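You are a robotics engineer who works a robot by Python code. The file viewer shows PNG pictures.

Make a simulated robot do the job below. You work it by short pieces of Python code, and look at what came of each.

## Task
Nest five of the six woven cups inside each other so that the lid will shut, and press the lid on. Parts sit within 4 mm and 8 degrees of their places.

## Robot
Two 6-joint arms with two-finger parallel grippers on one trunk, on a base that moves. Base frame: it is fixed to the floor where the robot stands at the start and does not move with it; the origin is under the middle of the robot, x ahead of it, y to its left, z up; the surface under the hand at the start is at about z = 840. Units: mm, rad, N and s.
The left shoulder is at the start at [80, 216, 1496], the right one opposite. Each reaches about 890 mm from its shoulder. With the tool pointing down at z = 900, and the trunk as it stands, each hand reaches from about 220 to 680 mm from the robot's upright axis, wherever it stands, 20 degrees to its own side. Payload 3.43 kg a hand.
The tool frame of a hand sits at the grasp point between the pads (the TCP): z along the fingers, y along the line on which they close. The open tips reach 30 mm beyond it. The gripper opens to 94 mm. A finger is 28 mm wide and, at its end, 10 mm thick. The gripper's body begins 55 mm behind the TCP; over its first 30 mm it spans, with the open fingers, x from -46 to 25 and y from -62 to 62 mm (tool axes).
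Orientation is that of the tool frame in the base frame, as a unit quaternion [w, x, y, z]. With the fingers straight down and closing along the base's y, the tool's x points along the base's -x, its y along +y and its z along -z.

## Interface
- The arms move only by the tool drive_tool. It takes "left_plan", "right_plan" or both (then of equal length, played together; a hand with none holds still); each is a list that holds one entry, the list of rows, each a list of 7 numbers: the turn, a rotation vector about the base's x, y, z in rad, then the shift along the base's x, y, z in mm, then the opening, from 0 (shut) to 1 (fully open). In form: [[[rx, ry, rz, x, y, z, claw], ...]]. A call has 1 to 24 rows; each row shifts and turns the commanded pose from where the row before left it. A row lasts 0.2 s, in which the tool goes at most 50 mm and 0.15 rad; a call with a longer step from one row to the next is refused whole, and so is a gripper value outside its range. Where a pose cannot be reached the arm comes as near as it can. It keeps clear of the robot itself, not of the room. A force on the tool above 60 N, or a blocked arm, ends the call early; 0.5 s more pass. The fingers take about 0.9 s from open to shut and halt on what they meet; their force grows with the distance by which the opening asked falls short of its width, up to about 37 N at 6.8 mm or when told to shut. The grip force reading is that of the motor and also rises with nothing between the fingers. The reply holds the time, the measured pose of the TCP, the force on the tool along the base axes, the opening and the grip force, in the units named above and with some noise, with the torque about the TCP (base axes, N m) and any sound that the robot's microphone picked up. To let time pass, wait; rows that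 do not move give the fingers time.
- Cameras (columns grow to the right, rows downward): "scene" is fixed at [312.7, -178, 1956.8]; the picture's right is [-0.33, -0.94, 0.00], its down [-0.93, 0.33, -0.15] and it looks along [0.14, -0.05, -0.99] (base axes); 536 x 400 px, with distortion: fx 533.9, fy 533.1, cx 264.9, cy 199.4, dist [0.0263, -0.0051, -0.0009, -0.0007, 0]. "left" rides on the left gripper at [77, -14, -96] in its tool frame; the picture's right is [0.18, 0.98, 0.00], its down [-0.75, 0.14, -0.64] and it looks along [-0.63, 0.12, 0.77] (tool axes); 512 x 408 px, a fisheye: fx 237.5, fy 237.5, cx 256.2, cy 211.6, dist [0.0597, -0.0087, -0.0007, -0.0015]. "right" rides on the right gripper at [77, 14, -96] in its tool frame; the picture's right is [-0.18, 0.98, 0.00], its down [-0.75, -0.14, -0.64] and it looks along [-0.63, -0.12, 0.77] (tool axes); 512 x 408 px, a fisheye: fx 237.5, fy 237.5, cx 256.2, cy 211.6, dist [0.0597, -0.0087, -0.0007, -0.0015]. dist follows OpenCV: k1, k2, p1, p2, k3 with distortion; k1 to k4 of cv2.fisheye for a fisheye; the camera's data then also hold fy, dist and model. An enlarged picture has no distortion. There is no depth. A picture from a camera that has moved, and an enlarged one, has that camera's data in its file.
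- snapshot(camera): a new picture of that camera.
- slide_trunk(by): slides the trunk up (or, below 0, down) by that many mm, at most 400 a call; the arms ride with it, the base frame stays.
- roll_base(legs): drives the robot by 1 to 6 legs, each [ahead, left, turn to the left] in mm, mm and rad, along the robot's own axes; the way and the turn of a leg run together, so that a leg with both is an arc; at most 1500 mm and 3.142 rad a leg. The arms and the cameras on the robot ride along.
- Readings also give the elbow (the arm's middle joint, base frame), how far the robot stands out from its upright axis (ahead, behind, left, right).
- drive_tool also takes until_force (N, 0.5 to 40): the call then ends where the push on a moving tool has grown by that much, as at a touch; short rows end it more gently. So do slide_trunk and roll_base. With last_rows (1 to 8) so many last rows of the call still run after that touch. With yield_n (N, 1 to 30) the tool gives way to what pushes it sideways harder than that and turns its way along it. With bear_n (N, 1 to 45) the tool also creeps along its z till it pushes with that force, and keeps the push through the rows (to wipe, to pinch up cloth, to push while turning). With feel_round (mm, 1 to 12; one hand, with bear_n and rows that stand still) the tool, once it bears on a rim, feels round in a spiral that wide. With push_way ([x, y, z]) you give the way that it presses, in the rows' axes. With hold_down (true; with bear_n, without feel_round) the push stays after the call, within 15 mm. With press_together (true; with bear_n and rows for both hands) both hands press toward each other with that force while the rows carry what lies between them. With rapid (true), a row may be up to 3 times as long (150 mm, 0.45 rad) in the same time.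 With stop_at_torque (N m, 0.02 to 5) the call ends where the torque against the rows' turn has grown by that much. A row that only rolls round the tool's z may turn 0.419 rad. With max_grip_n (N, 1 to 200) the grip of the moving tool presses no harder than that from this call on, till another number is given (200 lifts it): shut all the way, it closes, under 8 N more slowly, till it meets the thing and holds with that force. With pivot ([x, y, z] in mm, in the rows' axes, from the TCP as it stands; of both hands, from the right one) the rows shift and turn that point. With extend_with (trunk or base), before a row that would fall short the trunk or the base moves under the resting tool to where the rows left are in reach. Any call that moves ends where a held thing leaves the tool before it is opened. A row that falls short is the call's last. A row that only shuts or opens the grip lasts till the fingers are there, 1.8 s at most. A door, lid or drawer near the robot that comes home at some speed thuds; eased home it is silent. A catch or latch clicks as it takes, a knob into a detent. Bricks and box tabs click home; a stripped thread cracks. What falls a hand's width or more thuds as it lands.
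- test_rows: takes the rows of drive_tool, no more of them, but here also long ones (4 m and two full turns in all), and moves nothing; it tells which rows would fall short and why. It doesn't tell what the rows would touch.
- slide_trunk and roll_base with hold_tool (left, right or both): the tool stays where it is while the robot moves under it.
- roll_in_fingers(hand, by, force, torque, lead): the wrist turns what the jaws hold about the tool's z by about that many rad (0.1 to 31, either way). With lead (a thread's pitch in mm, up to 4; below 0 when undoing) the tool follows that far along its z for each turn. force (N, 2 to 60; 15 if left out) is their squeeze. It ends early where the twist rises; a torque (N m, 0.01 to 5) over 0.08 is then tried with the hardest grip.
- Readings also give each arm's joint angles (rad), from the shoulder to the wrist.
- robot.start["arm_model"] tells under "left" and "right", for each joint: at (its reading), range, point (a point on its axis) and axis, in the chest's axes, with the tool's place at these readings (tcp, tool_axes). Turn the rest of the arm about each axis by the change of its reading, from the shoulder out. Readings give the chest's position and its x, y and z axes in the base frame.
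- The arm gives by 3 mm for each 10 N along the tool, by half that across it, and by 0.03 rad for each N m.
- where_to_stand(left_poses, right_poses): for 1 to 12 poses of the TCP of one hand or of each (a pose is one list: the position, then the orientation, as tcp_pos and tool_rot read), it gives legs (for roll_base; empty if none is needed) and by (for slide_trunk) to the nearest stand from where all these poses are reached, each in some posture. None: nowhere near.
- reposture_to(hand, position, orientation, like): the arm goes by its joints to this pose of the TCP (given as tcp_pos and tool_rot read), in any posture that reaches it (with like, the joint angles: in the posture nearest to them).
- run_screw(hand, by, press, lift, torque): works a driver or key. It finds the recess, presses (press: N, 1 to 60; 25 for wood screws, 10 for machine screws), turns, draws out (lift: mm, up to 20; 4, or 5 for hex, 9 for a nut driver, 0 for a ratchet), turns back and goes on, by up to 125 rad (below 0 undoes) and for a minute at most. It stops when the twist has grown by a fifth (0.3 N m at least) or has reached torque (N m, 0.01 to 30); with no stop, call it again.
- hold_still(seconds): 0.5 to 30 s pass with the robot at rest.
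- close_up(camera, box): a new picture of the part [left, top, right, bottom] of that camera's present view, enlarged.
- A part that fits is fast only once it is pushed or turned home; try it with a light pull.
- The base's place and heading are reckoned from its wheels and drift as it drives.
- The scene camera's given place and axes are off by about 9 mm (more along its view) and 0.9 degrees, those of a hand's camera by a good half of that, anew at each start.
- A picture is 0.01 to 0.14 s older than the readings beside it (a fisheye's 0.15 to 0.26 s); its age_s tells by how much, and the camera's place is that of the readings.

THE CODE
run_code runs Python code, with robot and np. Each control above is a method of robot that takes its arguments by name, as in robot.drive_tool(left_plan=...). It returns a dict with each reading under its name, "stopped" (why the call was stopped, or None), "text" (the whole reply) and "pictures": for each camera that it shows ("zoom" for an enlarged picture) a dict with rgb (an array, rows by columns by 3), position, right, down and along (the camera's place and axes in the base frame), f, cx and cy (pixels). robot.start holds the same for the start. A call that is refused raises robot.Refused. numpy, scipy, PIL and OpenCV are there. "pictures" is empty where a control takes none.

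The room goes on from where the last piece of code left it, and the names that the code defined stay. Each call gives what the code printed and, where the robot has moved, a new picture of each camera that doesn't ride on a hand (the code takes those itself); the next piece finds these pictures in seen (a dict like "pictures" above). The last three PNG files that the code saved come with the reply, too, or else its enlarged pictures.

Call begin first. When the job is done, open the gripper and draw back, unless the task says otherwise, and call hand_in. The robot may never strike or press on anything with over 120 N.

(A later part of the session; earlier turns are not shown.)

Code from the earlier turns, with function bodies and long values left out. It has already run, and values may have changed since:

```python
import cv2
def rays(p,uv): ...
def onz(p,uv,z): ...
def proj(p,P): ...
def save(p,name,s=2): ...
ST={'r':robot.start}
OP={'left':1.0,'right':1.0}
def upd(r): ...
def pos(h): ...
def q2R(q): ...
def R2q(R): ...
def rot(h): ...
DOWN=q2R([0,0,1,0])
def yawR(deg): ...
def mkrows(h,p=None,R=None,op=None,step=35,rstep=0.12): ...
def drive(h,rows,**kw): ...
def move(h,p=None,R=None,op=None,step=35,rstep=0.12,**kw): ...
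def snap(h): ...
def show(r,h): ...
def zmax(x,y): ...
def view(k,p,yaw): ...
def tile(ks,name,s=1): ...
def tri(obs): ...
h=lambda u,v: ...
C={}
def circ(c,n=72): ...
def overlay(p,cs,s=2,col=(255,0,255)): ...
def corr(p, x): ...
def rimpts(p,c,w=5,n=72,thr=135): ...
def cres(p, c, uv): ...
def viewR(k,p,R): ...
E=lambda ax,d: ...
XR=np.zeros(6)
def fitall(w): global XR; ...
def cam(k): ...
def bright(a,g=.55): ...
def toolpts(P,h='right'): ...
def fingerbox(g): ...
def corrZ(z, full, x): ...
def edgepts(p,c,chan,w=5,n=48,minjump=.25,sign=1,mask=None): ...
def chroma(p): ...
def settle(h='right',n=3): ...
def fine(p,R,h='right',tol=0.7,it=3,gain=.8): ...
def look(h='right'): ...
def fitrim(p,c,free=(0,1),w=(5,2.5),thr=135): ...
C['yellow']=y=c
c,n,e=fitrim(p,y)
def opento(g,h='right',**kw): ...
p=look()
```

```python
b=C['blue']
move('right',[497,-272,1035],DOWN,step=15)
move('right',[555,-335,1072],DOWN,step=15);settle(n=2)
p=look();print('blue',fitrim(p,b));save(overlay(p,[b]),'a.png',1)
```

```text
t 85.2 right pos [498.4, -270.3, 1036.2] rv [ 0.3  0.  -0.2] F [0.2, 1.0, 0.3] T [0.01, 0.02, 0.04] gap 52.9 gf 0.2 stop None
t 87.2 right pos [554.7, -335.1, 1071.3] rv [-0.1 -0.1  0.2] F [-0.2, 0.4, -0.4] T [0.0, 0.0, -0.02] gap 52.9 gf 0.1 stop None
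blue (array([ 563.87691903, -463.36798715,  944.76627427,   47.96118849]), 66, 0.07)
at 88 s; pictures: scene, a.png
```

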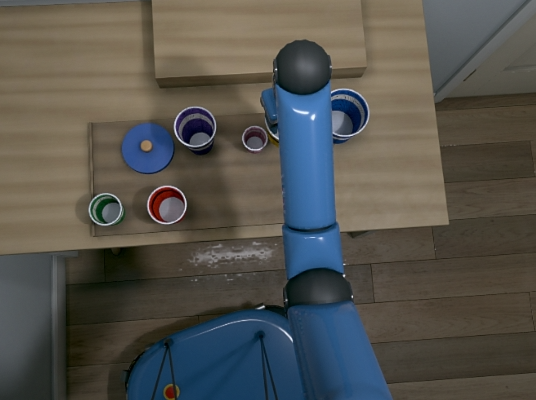

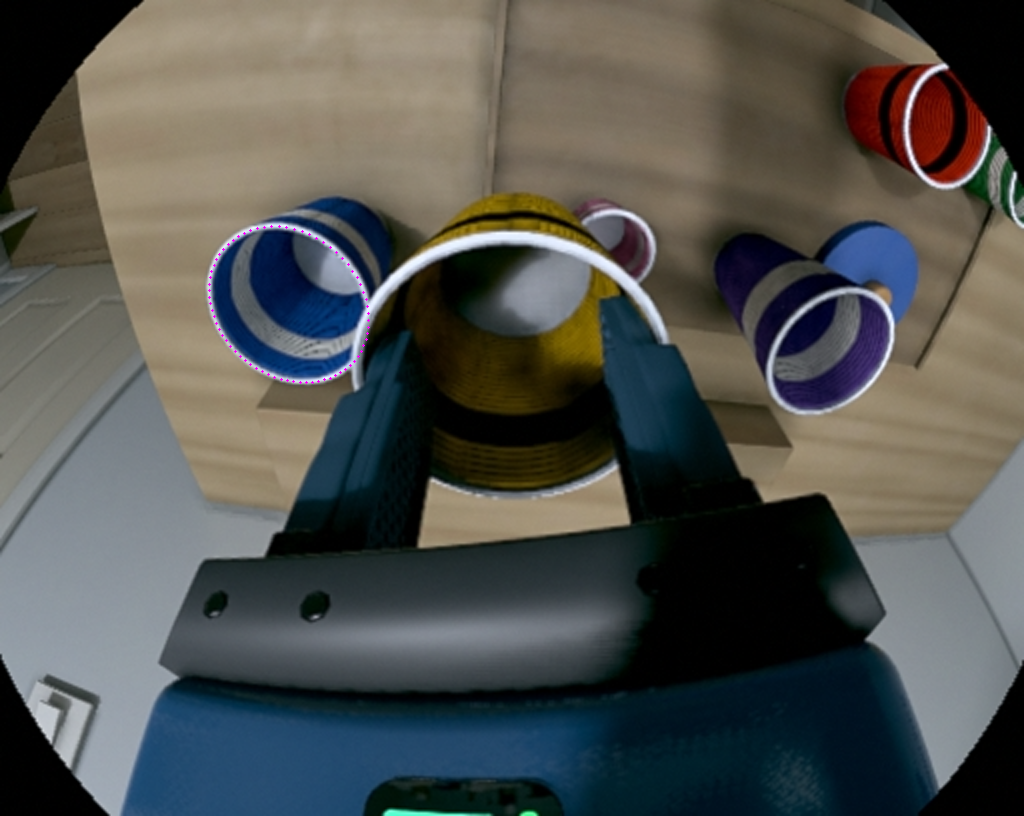

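```python
move('right',[564.3,-463.3,1072],DOWN,step=15);fine([564.3,-463.3,1068],DOWN,tol=1,it=2)
def held(p,r,dz): return fitrim(p,[*pos('right')[:2],pos('right')[2]-dz,r],free=(0,1,2))
p=look();c=held(p,41.9,7);print(c,c[0][:3]-pos('right'));print(fitrim(p,b,w=(3,2)));save(overlay(p,[b]),'a.png',1)
move('right',[564.3,-463.3,985],DOWN,step=8,until_force=3);settle()
p=look();c=held(p,41.9,7);print(c,c[0][:3]-pos('right'),pos('right'));print(fitrim(p,b,w=(3,2)));save(overlay(p,[b]),'b.png',1)
```

```text
t 90.6 right pos [563.2, -465.1, 1072.1] rv [-0.2 -0.1 -0.1] F [0.1, 0.1, -0.8] T [0.04, 0.01, 0.01] gap 52.9 gf 0.1 stop None
fine 2 [ 564.2 -462.7 1066.8] err [ 0.  -0.6  1.2] [-0.11 -0.34 -0.46]
(array([ 565.36333471, -463.2822846 , 1061.62405175,   41.9       ]), 46, 0.18) [ 1.11333471 -0.5822846  -5.22594825]
(array([ 565.32858636, -463.15857144,  944.76627427,   47.96118849]), 37, 0.15)
t 99.1 right pos [564.7, -464.7, 987.4] rv [-0.1 -0.1 -0.2] F [-0.1, 0.9, 0.1] T [-0.01, -0.02, 0.02] gap 52.9 gf 0.1 stop None
(array([ 565.44466746, -463.17504411,  981.4189843 ,   41.9       ]), 37, 0.22) [ 0.84466746  1.25495589 -6.0810157 ] [ 564.6  -464.43  987.5 ]
(array([ 564.80577156, -461.74540676,  944.76627427,   47.96118849]), 34, 0.46)
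at 101 s; pictures: scene, a.png, b.png
```

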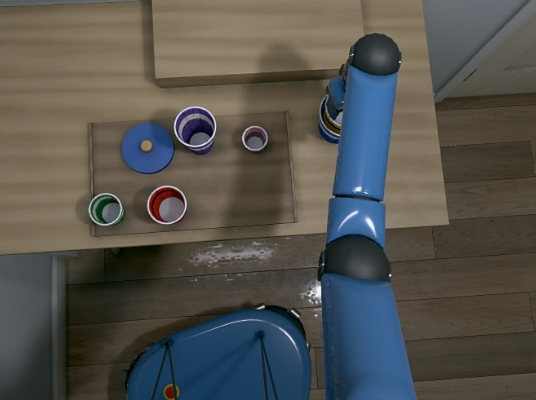

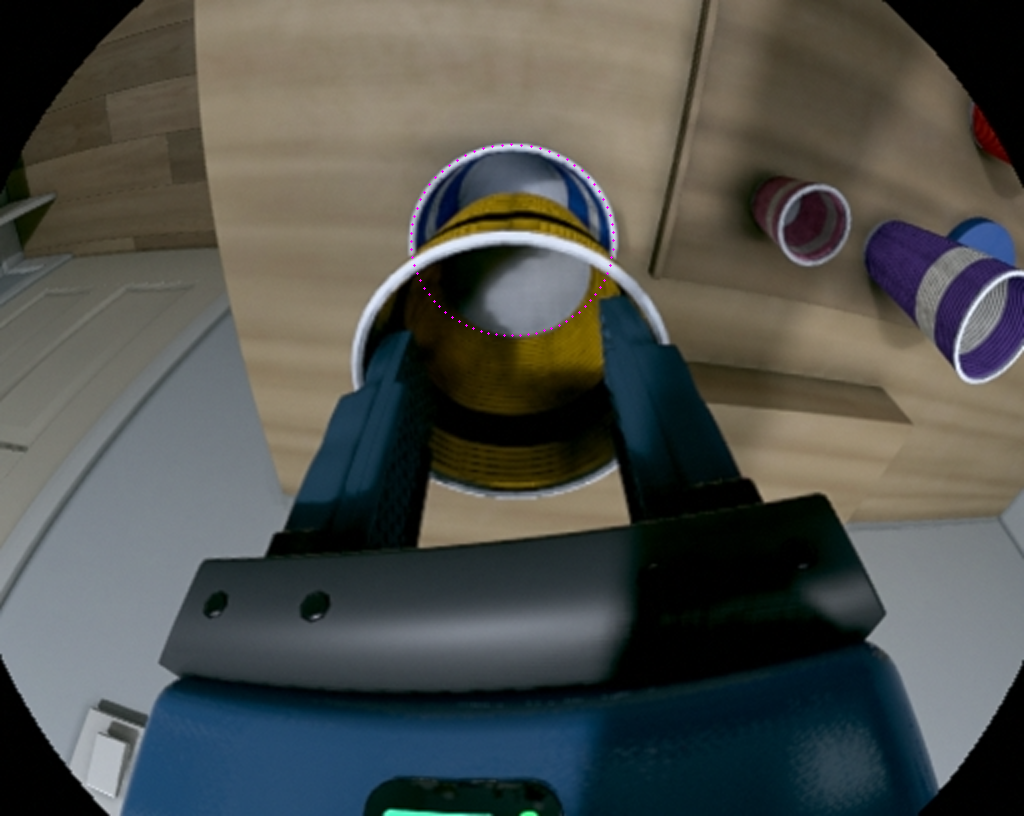

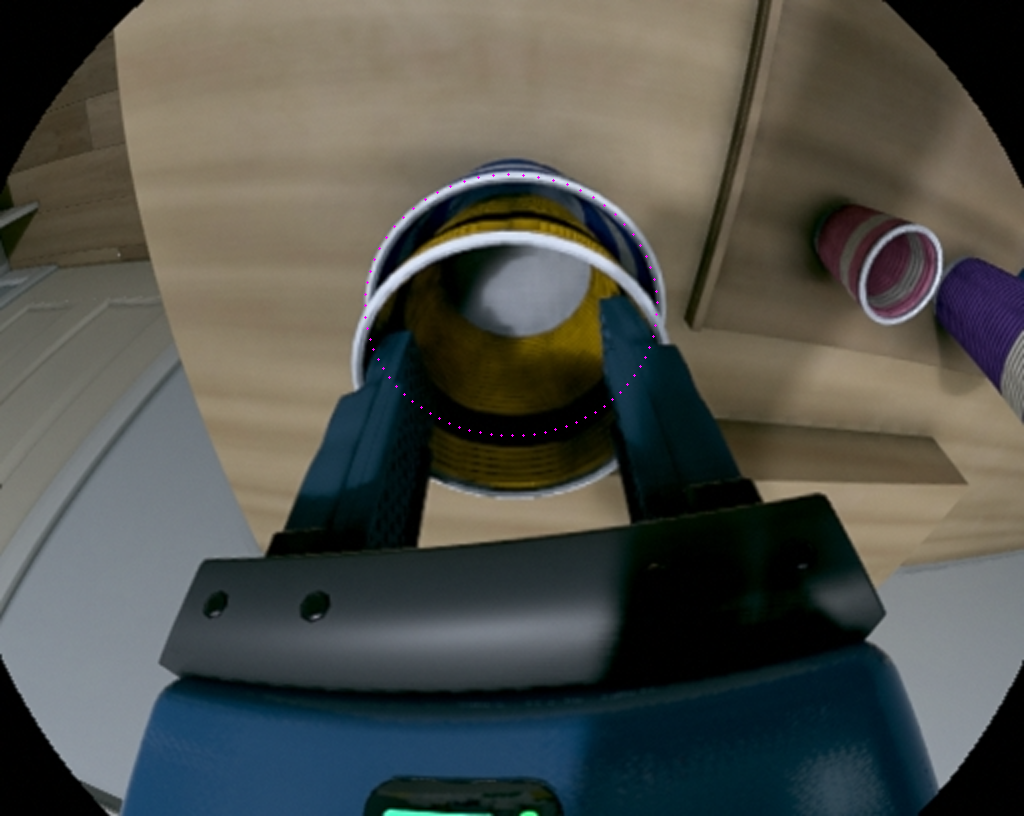

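```python
drive('right',[[0,0,0,-.1,.3,-6,OP['right']]]*4,until_force=3);settle(n=1)
p=look();c=held(p,41.9,7);print(c,c[0][:3]-pos('right'),pos('right'));print(fitrim(p,b,w=(2.5,2)));save(overlay(p,[b]),'a.png',1)
r=drive('right',[[0,0,0,0,0,-1.5,OP['right']]]*16,until_force=2.5);show(upd(robot.hold_still(seconds=1)),'right')
p=look();save(overlay(p,[b]),'b.png',1)
```

```text
t 102.0 right pos [563.2, -463.4, 961.6] rv [-0.1 -0.1 -0.2] F [-0.5, -0.2, -0.1] T [-0.03, 0.0, -0.01] gap 52.9 gf 0.1 stop None
(array([ 565.46108115, -463.25287701,  954.61698891,   41.9       ]), 30, 0.18) [ 2.16108115  0.24712299 -7.28301109] [ 563.3 -463.5  961.9]
(array([ 564.27279477, -462.88654291,  944.76627427,   47.96118849]), 36, 0.27)
t 105.7 right pos [563.8, -461.9, 946.0] rv [-0.1  0.  -0.2] F [0.1, 0.7, 0.3] T [-0.03, 0.03, -0.01] gap 52.9 gf 0.0 stop stopped in row 13 (right hand): the force on the tool changed by as much as was asked; the commanded pose now lies on the row's line, as far along as the tool got
  >> stopped in row 13 (right hand): the force on the tool changed by as much as was asked; the commanded pose now lies on the row's line, as far along as the tool got
t 106.7 right pos [563.8, -461.9, 946.0] rv [-0.1 -0.1 -0.2] F [-0.1, 0.2, 0.4] T [-0.02, -0.02, 0.0] gap 52.9 gf 0.0 stop None
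at 107 s; pictures: scene, a.png, b.png
```

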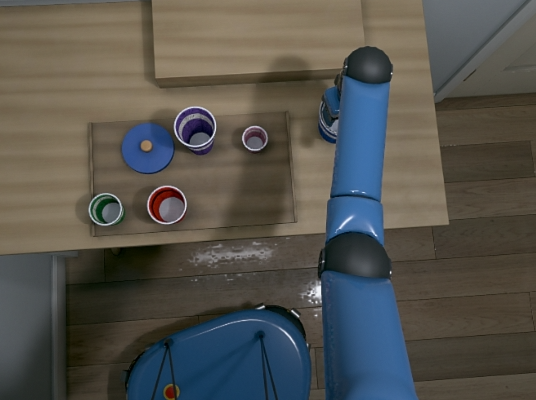

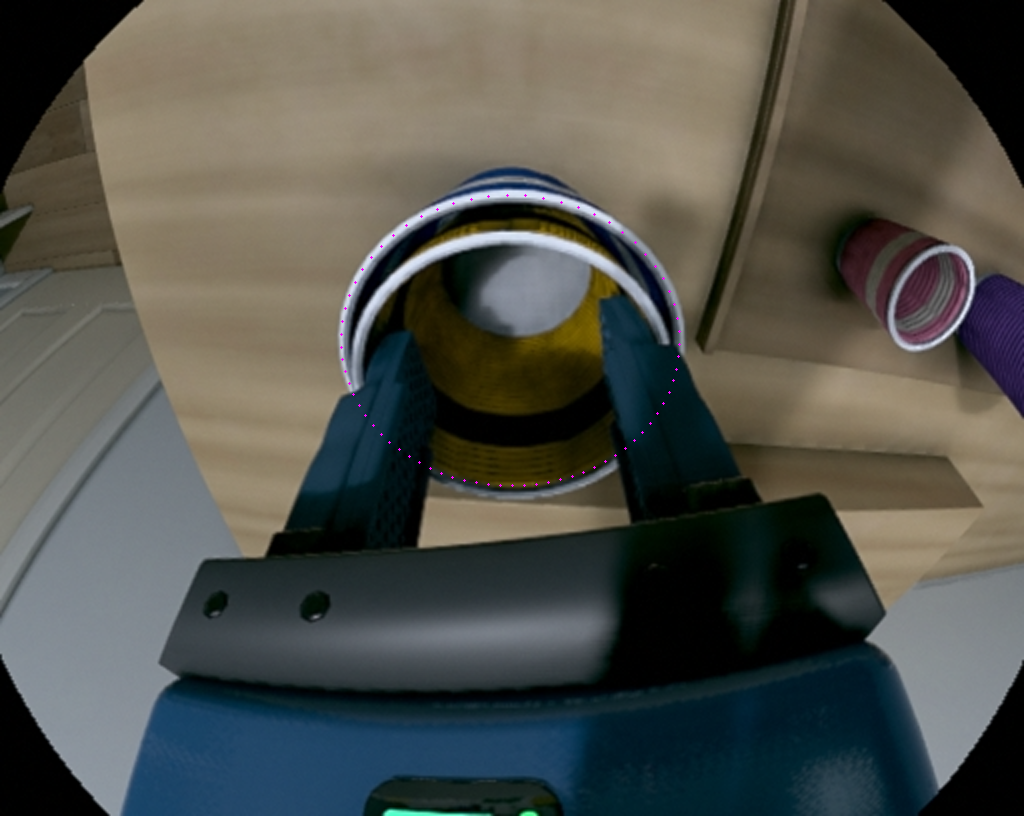

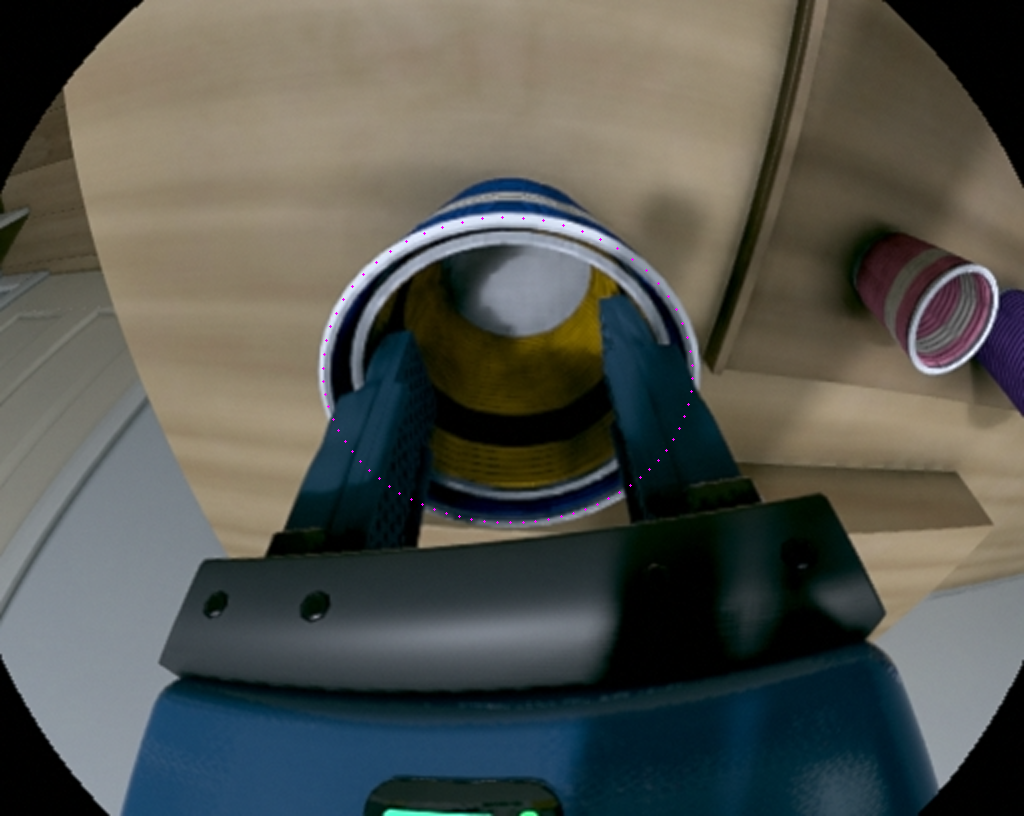

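```python
r=drive('right',[[0,0,0,0,0,-0.7,OP['right']]]*10,until_force=4);show(upd(robot.hold_still(seconds=1)),'right')
```

```text
t 108.3 right pos [563.9, -461.9, 946.0] rv [-0.1 -0.1 -0.2] F [0.1, -0.8, 0.7] T [-0.02, 0.0, 0.02] gap 52.9 gf 0.1 stop stopped in row 5 (right hand): the force on the tool changed by as much as was asked; the commanded pose now lies on the row's line, as far along as the tool got
  >> stopped in row 5 (right hand): the force on the tool changed by as much as was asked; the commanded pose now lies on the row's line, as far along as the tool got
t 109.3 right pos [562.9, -463.7, 946.0] rv [-0.1 -0.1 -0.2] F [-0.1, -0.4, 1.3] T [-0.02, 0.01, 0.03] gap 52.9 gf 0.1 stop None
at 109 s; pictures: scene
```

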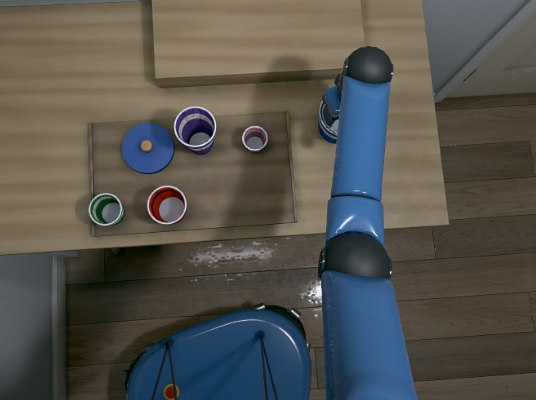

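```python
opento(48);opento(20)
drive('right',[[0,0,0,0,0,8,OP['right']]]*5)
move('right',[570,-463.3,1040],DOWN,step=20);settle(n=1)
def zoomnest(half=62,z=945,s=2):
    full=snap('right');pc=corr(full,XR);uv=proj(pc,circ([b[0],b[1],z,half]));l,t=uv.min(0);r_,bt=uv.max(0)
    zz=robot.close_up(camera='right',box=[int(max(l,0)),int(max(t,0)),int(r_),int(bt)])['pictures']['zoom']
    return pc,corrZ(zz,full,XR)
p,z=zoomnest()
cb=fitrim(z,b,free=(0,1,2),w=(9,5));print(cb)
cy=fitrim(z,[*cb[0][:2],cb[0][2]-7,41.9],free=(0,1,2),w=(8,5),thr=100);print(cy, cy[0]-cb[0])
save(overlay(z,[cb[0],cy[0]]),'a.png',1)
```

```text
t 110.0 right pos [563.7, -462.9, 944.6] rv [-0.1 -0.1 -0.2] F [0.3, -0.1, -0.5] T [0.0, -0.01, 0.04] gap 45.9 gf 0.0 stop None
t 111.0 right pos [563.9, -463.1, 944.4] rv [ 0.3 -0.1 -0.2] F [0.3, -1.0, -0.1] T [-0.02, -0.02, 0.0] gap 20.1 gf 0.0 stop None
t 112.4 right pos [562.6, -463.4, 986.6] rv [ 0.3 -0.1 -0.2] F [-0.9, 1.0, 0.7] T [0.01, 0.03, -0.01] gap 20.1 gf 0.1 stop None
t 113.4 right pos [570.3, -461.8, 1039.2] rv [ 0.  -0.1 -0.1] F [-0.2, 0.0, 0.4] T [0.02, 0.0, 0.0] gap 20.1 gf 0.1 stop None
(array([ 563.01425224, -462.3943327 ,  949.68901382,   47.96118849]), 5, 0.02)
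(array([ 567.09457064, -461.43718126,  933.21395795,   41.9       ]), 30, 0.07) [  4.0803184    0.95715144 -16.47505587  -6.06118849]
at 114 s; pictures: scene, a.png
```

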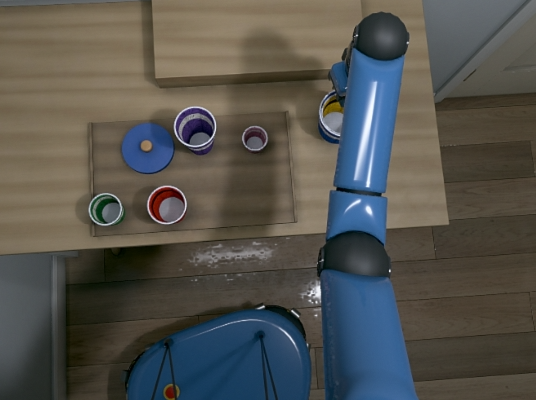

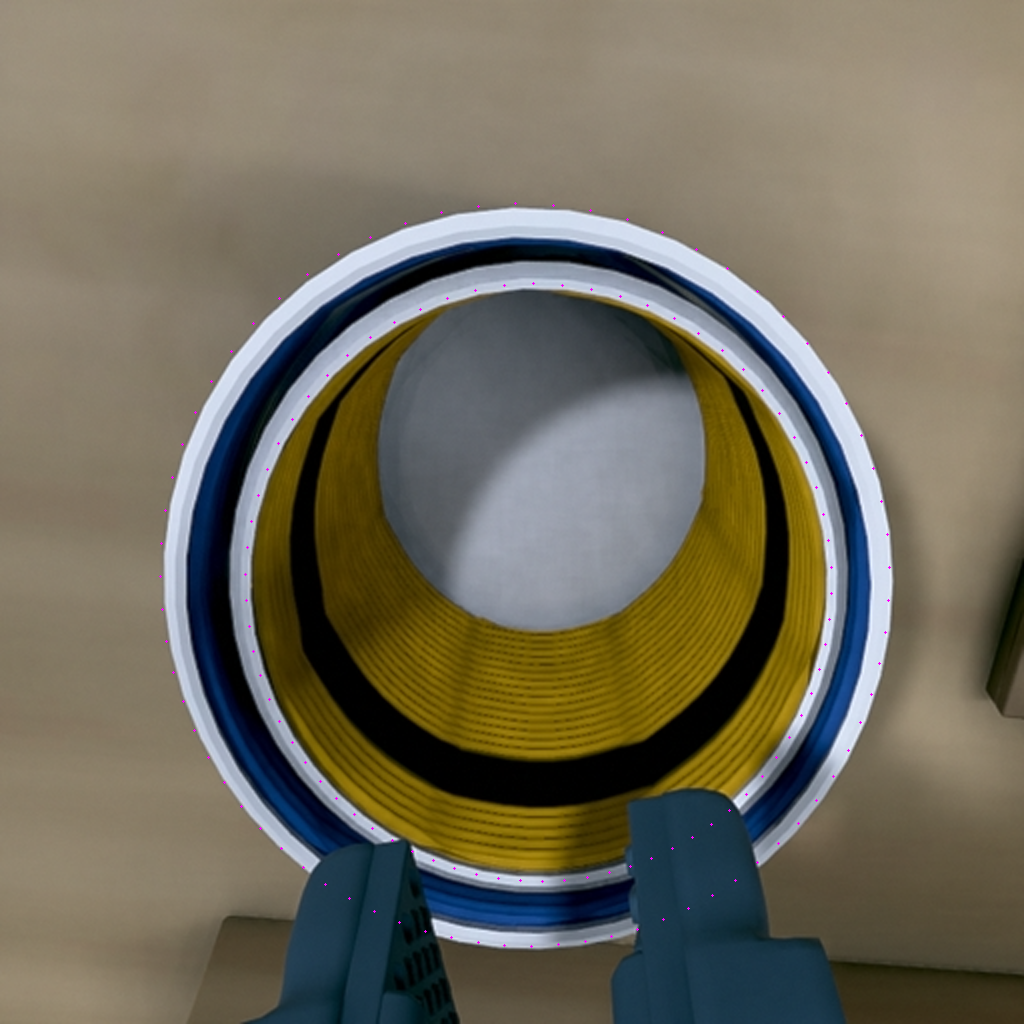

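```python
def shrink(z,k):
    o=dict(z);H,W=z['rgb'].shape[:2];W2,H2=int(round(W*k)),int(round(H*k));o['rgb']=cv2.resize(z['rgb'],(W2,H2),interpolation=cv2.INTER_AREA)
    o['f']=z['f']*W2/W;o['fy']=z['f']*H2/H;o['cx']=(z['cx']+.5)*W2/W-.5;o['cy']=(z['cy']+.5)*H2/H-.5;return o
def nestfit(z,n):
    zz=shrink(z,.4);out=[]
    c,m,e=fitrim(zz,b,free=(0,1,2),w=(3,2,2));out.append(c);print('blue',c.round(1),m,e)
    for i in range(1,n):
        g=[*out[-1][:2],out[-1][2]-8,C[order[i]][3]]
        c,m,e=fitrim(zz,g,free=(0,1,2),w=(3,2,2),thr=75);out.append(c);print(order[i],'rel. to blue',(c-out[0])[:3].round(1),m,e)
    return out
order=['blue','yellow','red','green','pink']
o=nestfit(z,2);save(overlay(z,o),'a.png',1)
rd=C['red']
move('right',[540,-330,1045],DOWN);move('right',[rd[0],-200,1040],DOWN);move('right',[rd[0],rd[1],1030],DOWN);settle(n=1)
p=look();save(overlay(p,[C[n] for n in('red','green','purple','pink')]),'b.png',1)
```

```text
blue [ 565.1 -462.5  944.9   48. ] 56 0.09
yellow rel. to blue [  1.4   1.  -10.4] 66 0.11
t 115.2 right pos [541.9, -330.4, 1046.4] rv [-0.3  0.   0.2] F [0.7, 0.1, 0.6] T [0.0, -0.01, 0.02] gap 20.1 gf 0.0 stop None
t 116.6 right pos [508.0, -199.2, 1036.1] rv [ 0.1  0.2 -0.2] F [0.4, 0.8, 0.0] T [0.01, -0.03, 0.0] gap 20.1 gf 0.0 stop None
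t 118.0 right pos [506.8, -76.3, 1033.1] rv [ 0.1 -0.1  0.2] F [-0.7, 0.2, -0.2] T [0.0, -0.02, 0.04] gap 20.1 gf 0.0 stop None
at 119 s; pictures: scene, a.png, b.png
```

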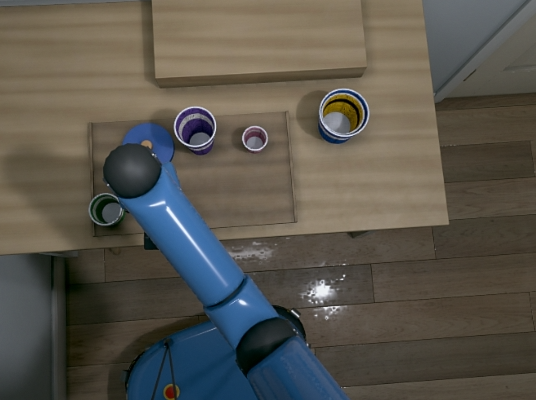

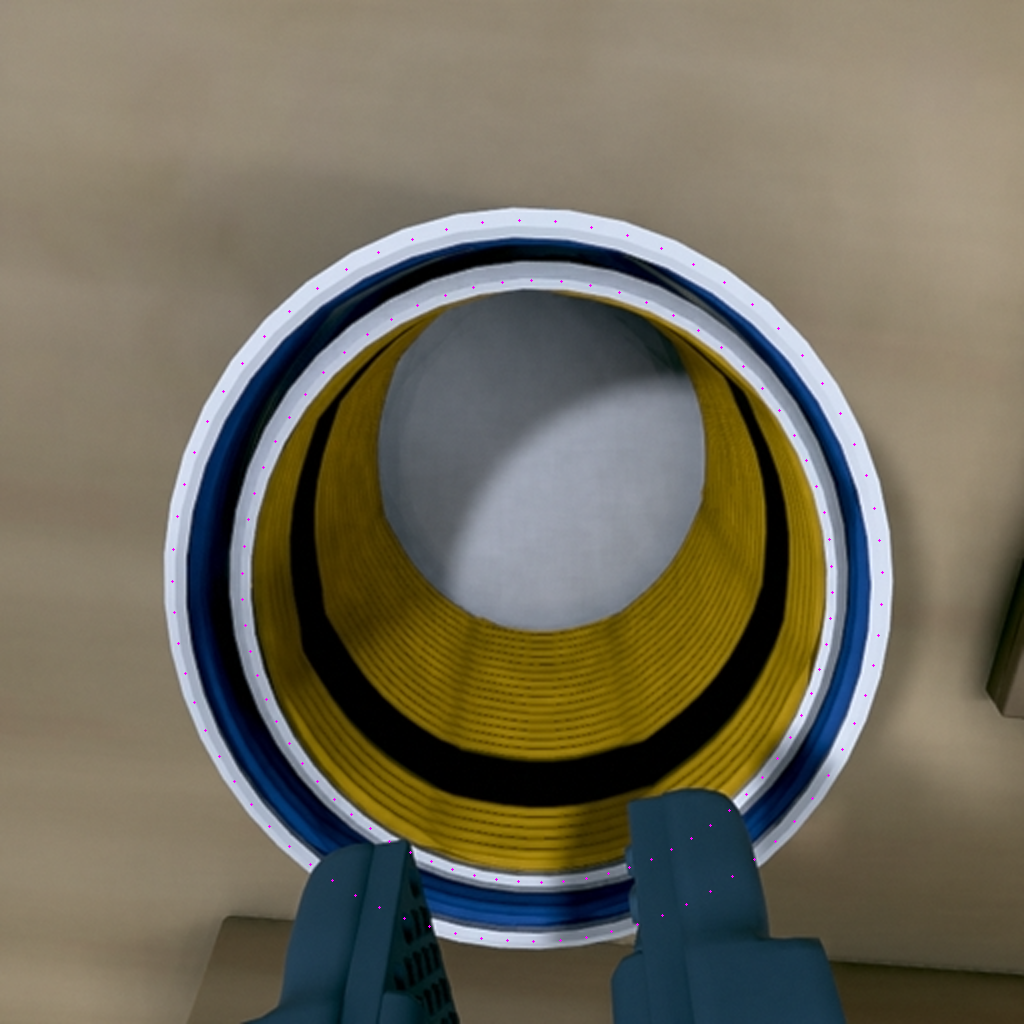

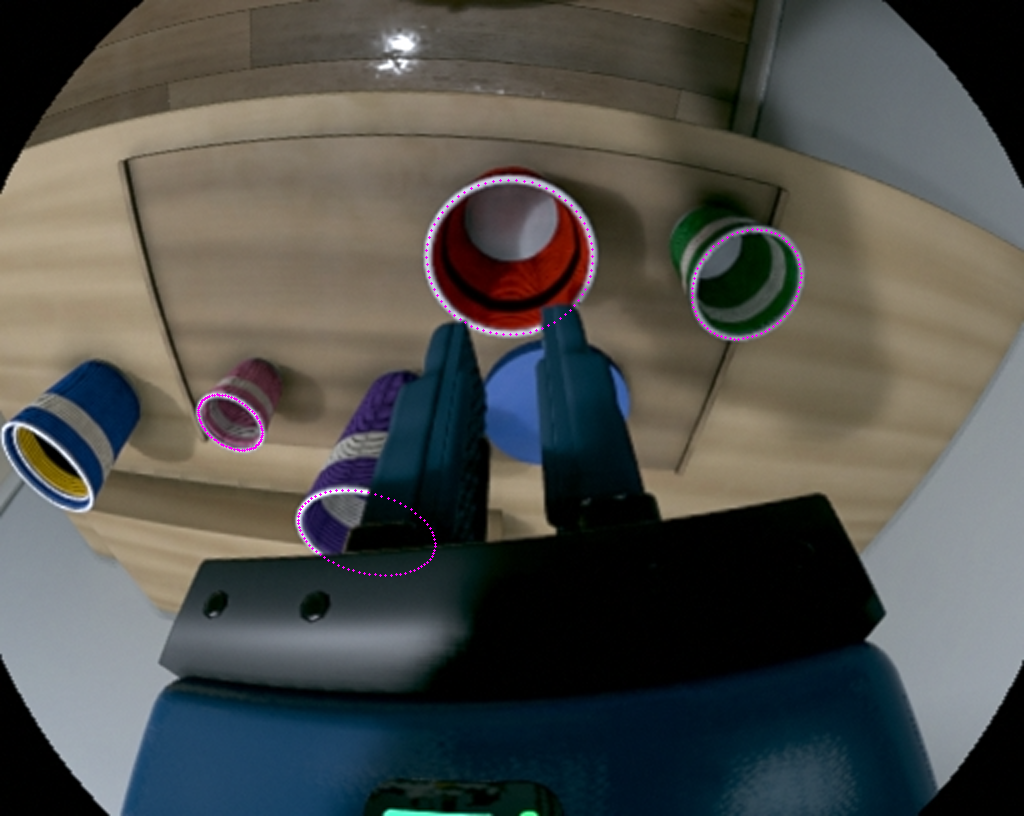

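```python
def pick(n,R,gaps,depth=9.4):
    c0=C[n]
    move('right',[c0[0],c0[1],c0[2]+50],R,step=20);settle(n=1)
    p=look();c,m,e=fitrim(p,c0,w=(3,2.5));print('check',c.round(1),m,e)
    if m<30 or np.hypot(*(c-c0)[:2])>3: save(overlay(p,[c0]),'a.png',1);raise Exception('cup not where expected')
    tgt=[(c[0]+c0[0])/2,(c[1]+c0[1])/2,c0[2]+depth]
    r=move('right',tgt,R,step=8,until_force=4)
    if r['stopped']:raise Exception('touch')
    fine(tgt,R,tol=1.2,it=2,gain=.6)
    for g in gaps:
        r=opento(g)
        if r['right_finger_gap']<g-2.4:break
    r=upd(robot.hold_still(seconds=.6));show(r,'right');z0=pos('right')[2]
    p=look();c1=held(p,c0[3],8)[0];print('before',(c1[:3]-pos('right')).round(1))
    drive('right',[[0,0,0,0,0,3,OP['right']]]*5);settle(n=1)
    p=look();c1=held(p,c0[3],8)[0];print('after',(c1[:3]-pos('right')).round(1));save(overlay(p,[c0]),'a.png',1)
    return z0
z0=pick('red',DOWN,(31.5,35.5,39.5,43.5,47))
```

```text
t 119.6 right pos [507.4, -79.5, 980.3] rv [0.2 0.  0.2] F [-0.6, -1.1, -0.8] T [-0.02, 0.0, 0.0] gap 20.1 gf 0.1 stop None
check [506.4 -76.5 929.8  36. ] 46 0.13
t 122.0 right pos [505.0, -77.5, 938.9] rv [-0.3  0.1 -0.3] F [0.5, 0.4, -1.0] T [-0.02, 0.02, -0.01] gap 20.1 gf 0.2 stop None
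fine 2 [505.9 -77.3 938.8] err [0.7 0.4 0.4] [-0.11 -0.   -0.23]
t 126.6 right pos [506.1, -77.2, 938.4] rv [0.1 0.  0.2] F [0.3, 0.4, 0.3] T [0.01, -0.01, -0.03] gap 31.1 gf 0.1 stop None
t 127.3 right pos [505.0, -77.1, 938.8] rv [0.1 0.  0.2] F [-0.3, -0.1, 0.1] T [-0.02, 0.05, -0.02] gap 35.2 gf 0.1 stop None
t 127.8 right pos [505.2, -77.1, 938.4] rv [0.1 0.  0.2] F [0.1, 0.1, 0.5] T [-0.03, 0.01, 0.06] gap 38.0 gf 0.0 stop None
t 128.4 right pos [505.6, -76.9, 938.3] rv [0.1 0.  0.2] F [-0.4, -0.5, 0.6] T [0.0, 0.01, 0.02] gap 40.0 gf 0.0 stop None
t 129.0 right pos [505.6, -76.9, 938.3] rv [0.1 0.  0.2] F [0.1, 0.7, 0.4] T [-0.01, 0.01, 0.02] gap 39.8 gf 0.2 stop None
before [-0.1  1.5 -5.5]
t 130.3 right pos [506.2, -76.3, 955.6] rv [0.1 0.  0.2] F [0.8, 0.3, 0.5] T [0.03, 0.01, 0.02] gap 39.9 gf 0.0 stop None
after [-0.6  0.1 -8.2]
at 131 s; pictures: scene, a.png
```

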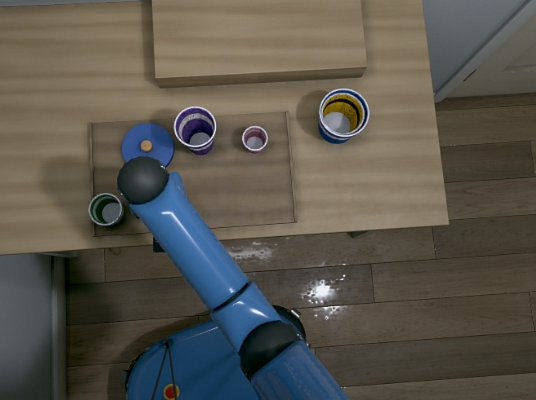

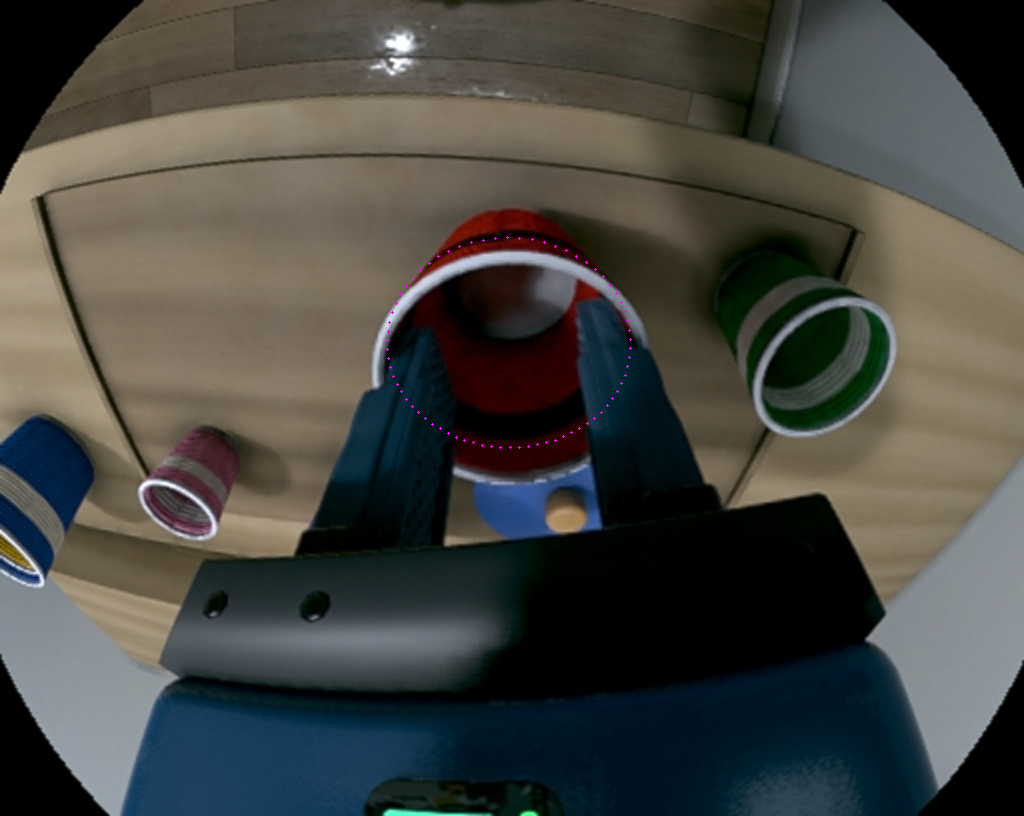

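```python
move('right',[503,-80,1035],DOWN,step=15)
move('right',[503,-230,1040],DOWN,step=20)
move('right',[550,-335,1063],DOWN,step=15);settle(n=1)
p=look();cb,m,e=fitrim(p,b,w=(2.5,2));print(cb.round(1),m,e)
assert m>30 and np.hypot(*(cb-b)[:2])<2.5
N=np.array([564.9,-462.8])
move('right',[*N,1063],DOWN,step=15);fine([*N,1058],DOWN,tol=1.2,it=2,gain=.6)
p=look();c=held(p,36,7);print(c,c[0][:3]-pos('right'));print(fitrim(p,b,w=(2.5,2)));save(overlay(p,[b]),'a.png',1)
```

```text
t 132.4 right pos [502.7, -80.1, 1035.4] rv [ 0.1 -0.1 -0.3] F [0.2, -1.0, -0.1] T [0.0, -0.02, -0.01] gap 40.3 gf 0.0 stop None
t 134.5 right pos [502.0, -230.6, 1037.6] rv [-0.1  0.1  0.2] F [-0.7, 0.2, -0.4] T [0.0, -0.01, 0.02] gap 40.0 gf 0.0 stop None
t 136.7 right pos [551.2, -335.3, 1063.8] rv [-0.1 -0.1 -0.2] F [0.5, -0.5, -0.5] T [0.01, 0.03, -0.01] gap 40.0 gf 0.1 stop None
[ 564.7 -463.7  944.8   48. ] 72 0.14
t 139.4 right pos [564.2, -462.5, 1064.2] rv [0.  0.  0.3] F [0.1, -0.2, -0.1] T [-0.01, -0.01, -0.01] gap 40.0 gf 0.0 stop None
fine 2 [ 565.  -462.2 1058.4] err [-0.1 -0.6 -0.5] [-0.23  0.11  0.  ]
(array([ 563.6087633 , -461.56860662, 1052.79152155,   36.        ]), 42, 0.13) [-1.3412367   0.63139338 -5.65847845]
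(array([ 563.12967126, -462.30496937,  944.76627427,   47.96118849]), 43, 0.09)
at 143 s; pictures: scene, a.png
```

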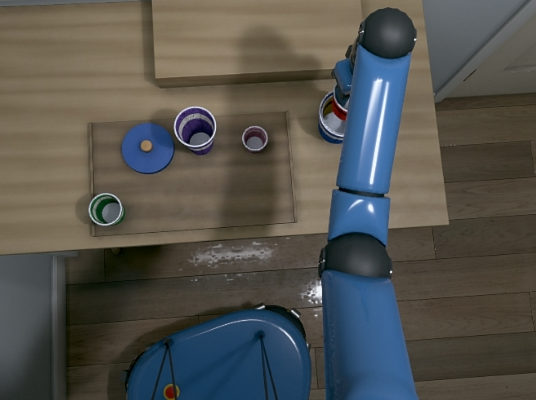

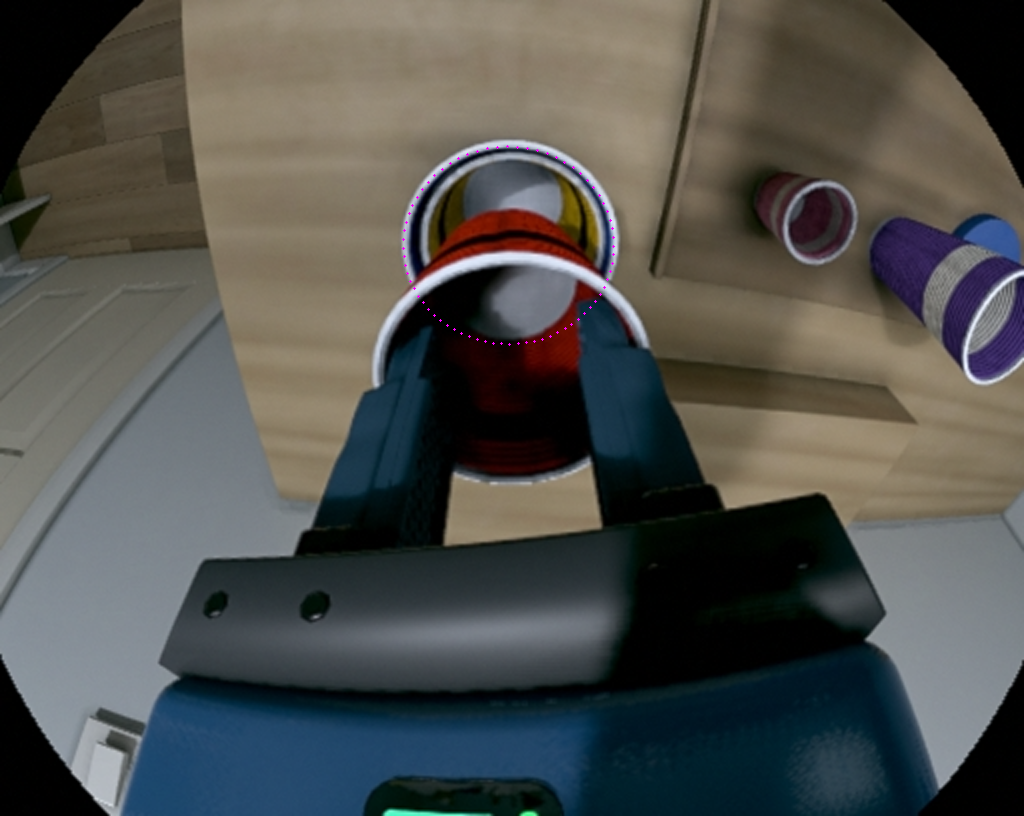

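```python
def lower(zseat,R=DOWN,off=(0,0)):
    t=N+np.array(off)
    r=move('right',[*t,zseat+40],R,step=10,until_force=3)
    if r['stopped']:raise Exception('touch')
    r=move('right',[*t,zseat+9],R,step=5,until_force=3)
    if r['stopped']:raise Exception('touch')
    fine([*t,zseat+9],R,tol=.9,it=2,gain=.6)
    r=drive('right',[[0,0,0,0,0,-1.0,OP['right']]]*20,until_force=3);show(upd(robot.hold_still(seconds=.6)),'right')
    p=look();save(overlay(p,[b]),'a.png',1)
lower(936)
```

```text
t 147.2 right pos [566.8, -462.2, 973.4] rv [-0.1  0.1  0. ] F [-0.8, -0.1, -0.1] T [-0.01, 0.01, 0.0] gap 40.0 gf 0.0 stop None
t 148.9 right pos [563.4, -463.7, 947.6] rv [-0.1  0.1  0. ] F [0.1, -0.1, -0.2] T [-0.02, -0.01, 0.06] gap 40.0 gf 0.1 stop None
fine 2 [ 562.7 -462.3  945.4] err [ 2.2 -0.5 -0.4] [-0.34 -0.   -0.  ]
t 155.7 right pos [564.8, -464.0, 937.4] rv [ 0.5 -0.1  0.1] F [0.7, -0.2, 1.0] T [-0.03, 0.05, 0.02] gap 40.0 gf 0.1 stop stopped in row 10 (right hand): the force on the tool changed by as much as was asked; the commanded pose now lies on the row's line, as far along as the tool got
  >> stopped in row 10 (right hand): the force on the tool changed by as much as was asked; the commanded pose now lies on the row's line, as far along as the tool got
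t 156.2 right pos [564.8, -464.0, 937.4] rv [0.3 0.1 0.1] F [-0.1, -0.6, 0.3] T [0.05, -0.03, 0.01] gap 40.0 gf 0.0 stop None
at 156 s; pictures: scene, a.png
```

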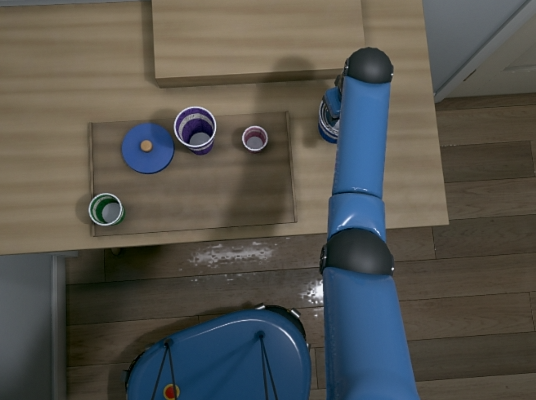

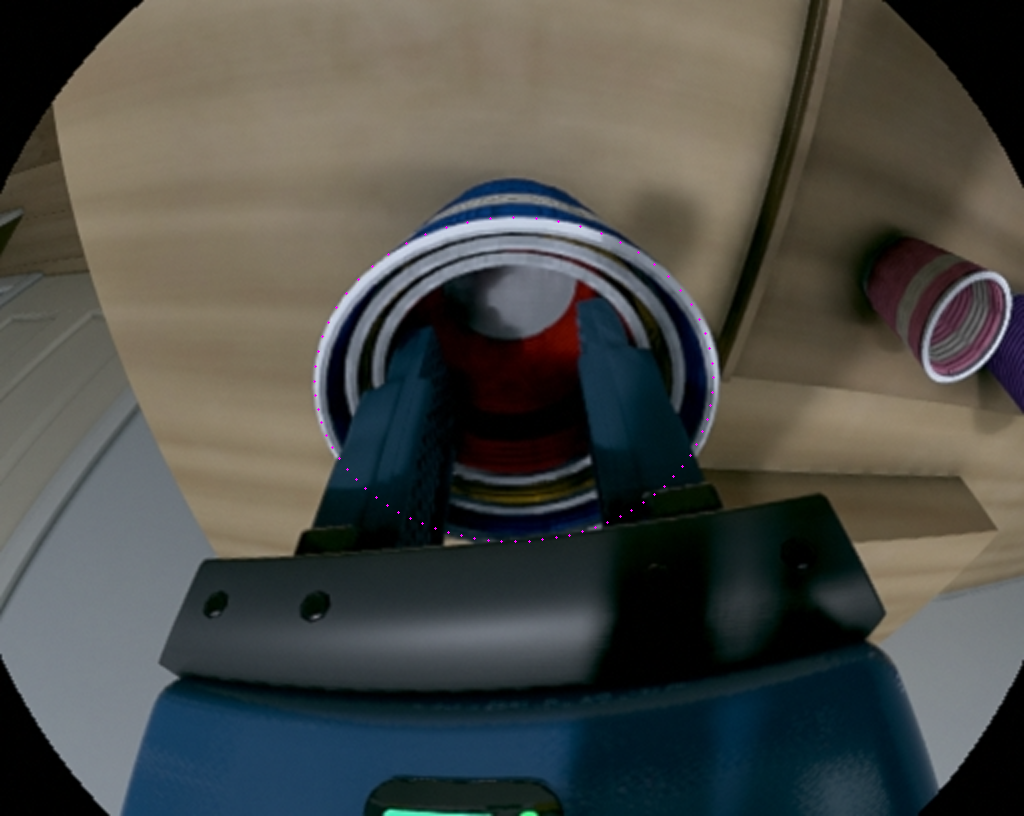

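```python
def release(n,g2,R=DOWN):
    opento(ST['r']['right_finger_gap']-4.5);opento(g2)
    drive('right',[[0,0,0,0,0,8,OP['right']]]*7)
    move('right',[575,-463.3,1045],R,step=20);settle(n=1)
    p,z=zoomnest();o=nestfit(z,n);save(overlay(z,o),'a.png',1)
release(3,10)
g=C['green']
move('right',[540,-330,1045],DOWN);move('right',[510,-200,1040],DOWN);move('right',[520,-60,1040],DOWN);move('right',[g[0],g[1],1020],DOWN);settle(n=1)
p=look();save(overlay(p,[C[n] for n in('green','purple','pink')]),'b.png',1)
```

```text
t 157.2 right pos [564.6, -463.8, 936.9] rv [0.3 0.1 0.1] F [-1.9, 0.2, -0.1] T [0.0, -0.01, -0.01] gap 34.0 gf 0.1 stop None
t 158.1 right pos [564.1, -465.9, 938.3] rv [0.3 0.1 0.1] F [0.4, 0.2, -0.8] T [0.01, 0.01, 0.03] gap 10.4 gf 0.1 stop None
t 159.8 right pos [564.4, -463.9, 994.3] rv [0.3 0.1 0.1] F [-0.1, -0.6, -0.3] T [0.02, -0.03, -0.01] gap 10.4 gf 0.0 stop None
t 160.8 right pos [575.4, -461.6, 1043.4] rv [-0.3 -0.2  0.1] F [-0.4, -0.4, -0.5] T [-0.02, 0.0, -0.01] gap 10.4 gf 0.1 stop None
blue [ 564.5 -461.2  944.2   48. ] 57 0.08
yellow rel. to blue [  1.   -0.5 -10.2] 68 0.13
red rel. to blue [  0.7  -1.5 -18.7] 72 0.1
t 162.7 right pos [540.6, -332.6, 1045.5] rv [0.1 0.1 0. ] F [0.2, -0.2, 0.0] T [0.0, 0.02, 0.0] gap 10.4 gf 0.1 stop None
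t 164.1 right pos [507.5, -197.0, 1038.0] rv [0.1 0.1 0. ] F [0.4, -0.4, 0.6] T [-0.01, 0.0, 0.0] gap 10.4 gf 0.1 stop None
t 165.5 right pos [520.9, -61.1, 1039.5] rv [-0.1 -0.1  0. ] F [0.5, -0.1, -0.8] T [0.01, 0.01, 0.01] gap 10.4 gf 0.0 stop None
t 166.7 right pos [540.6, 36.9, 1020.7] rv [-0.1 -0.1  0. ] F [-0.4, -0.4, -0.6] T [-0.03, -0.03, -0.01] gap 10.4 gf 0.0 stop None
at 167 s; pictures: scene, a.png, b.png
```

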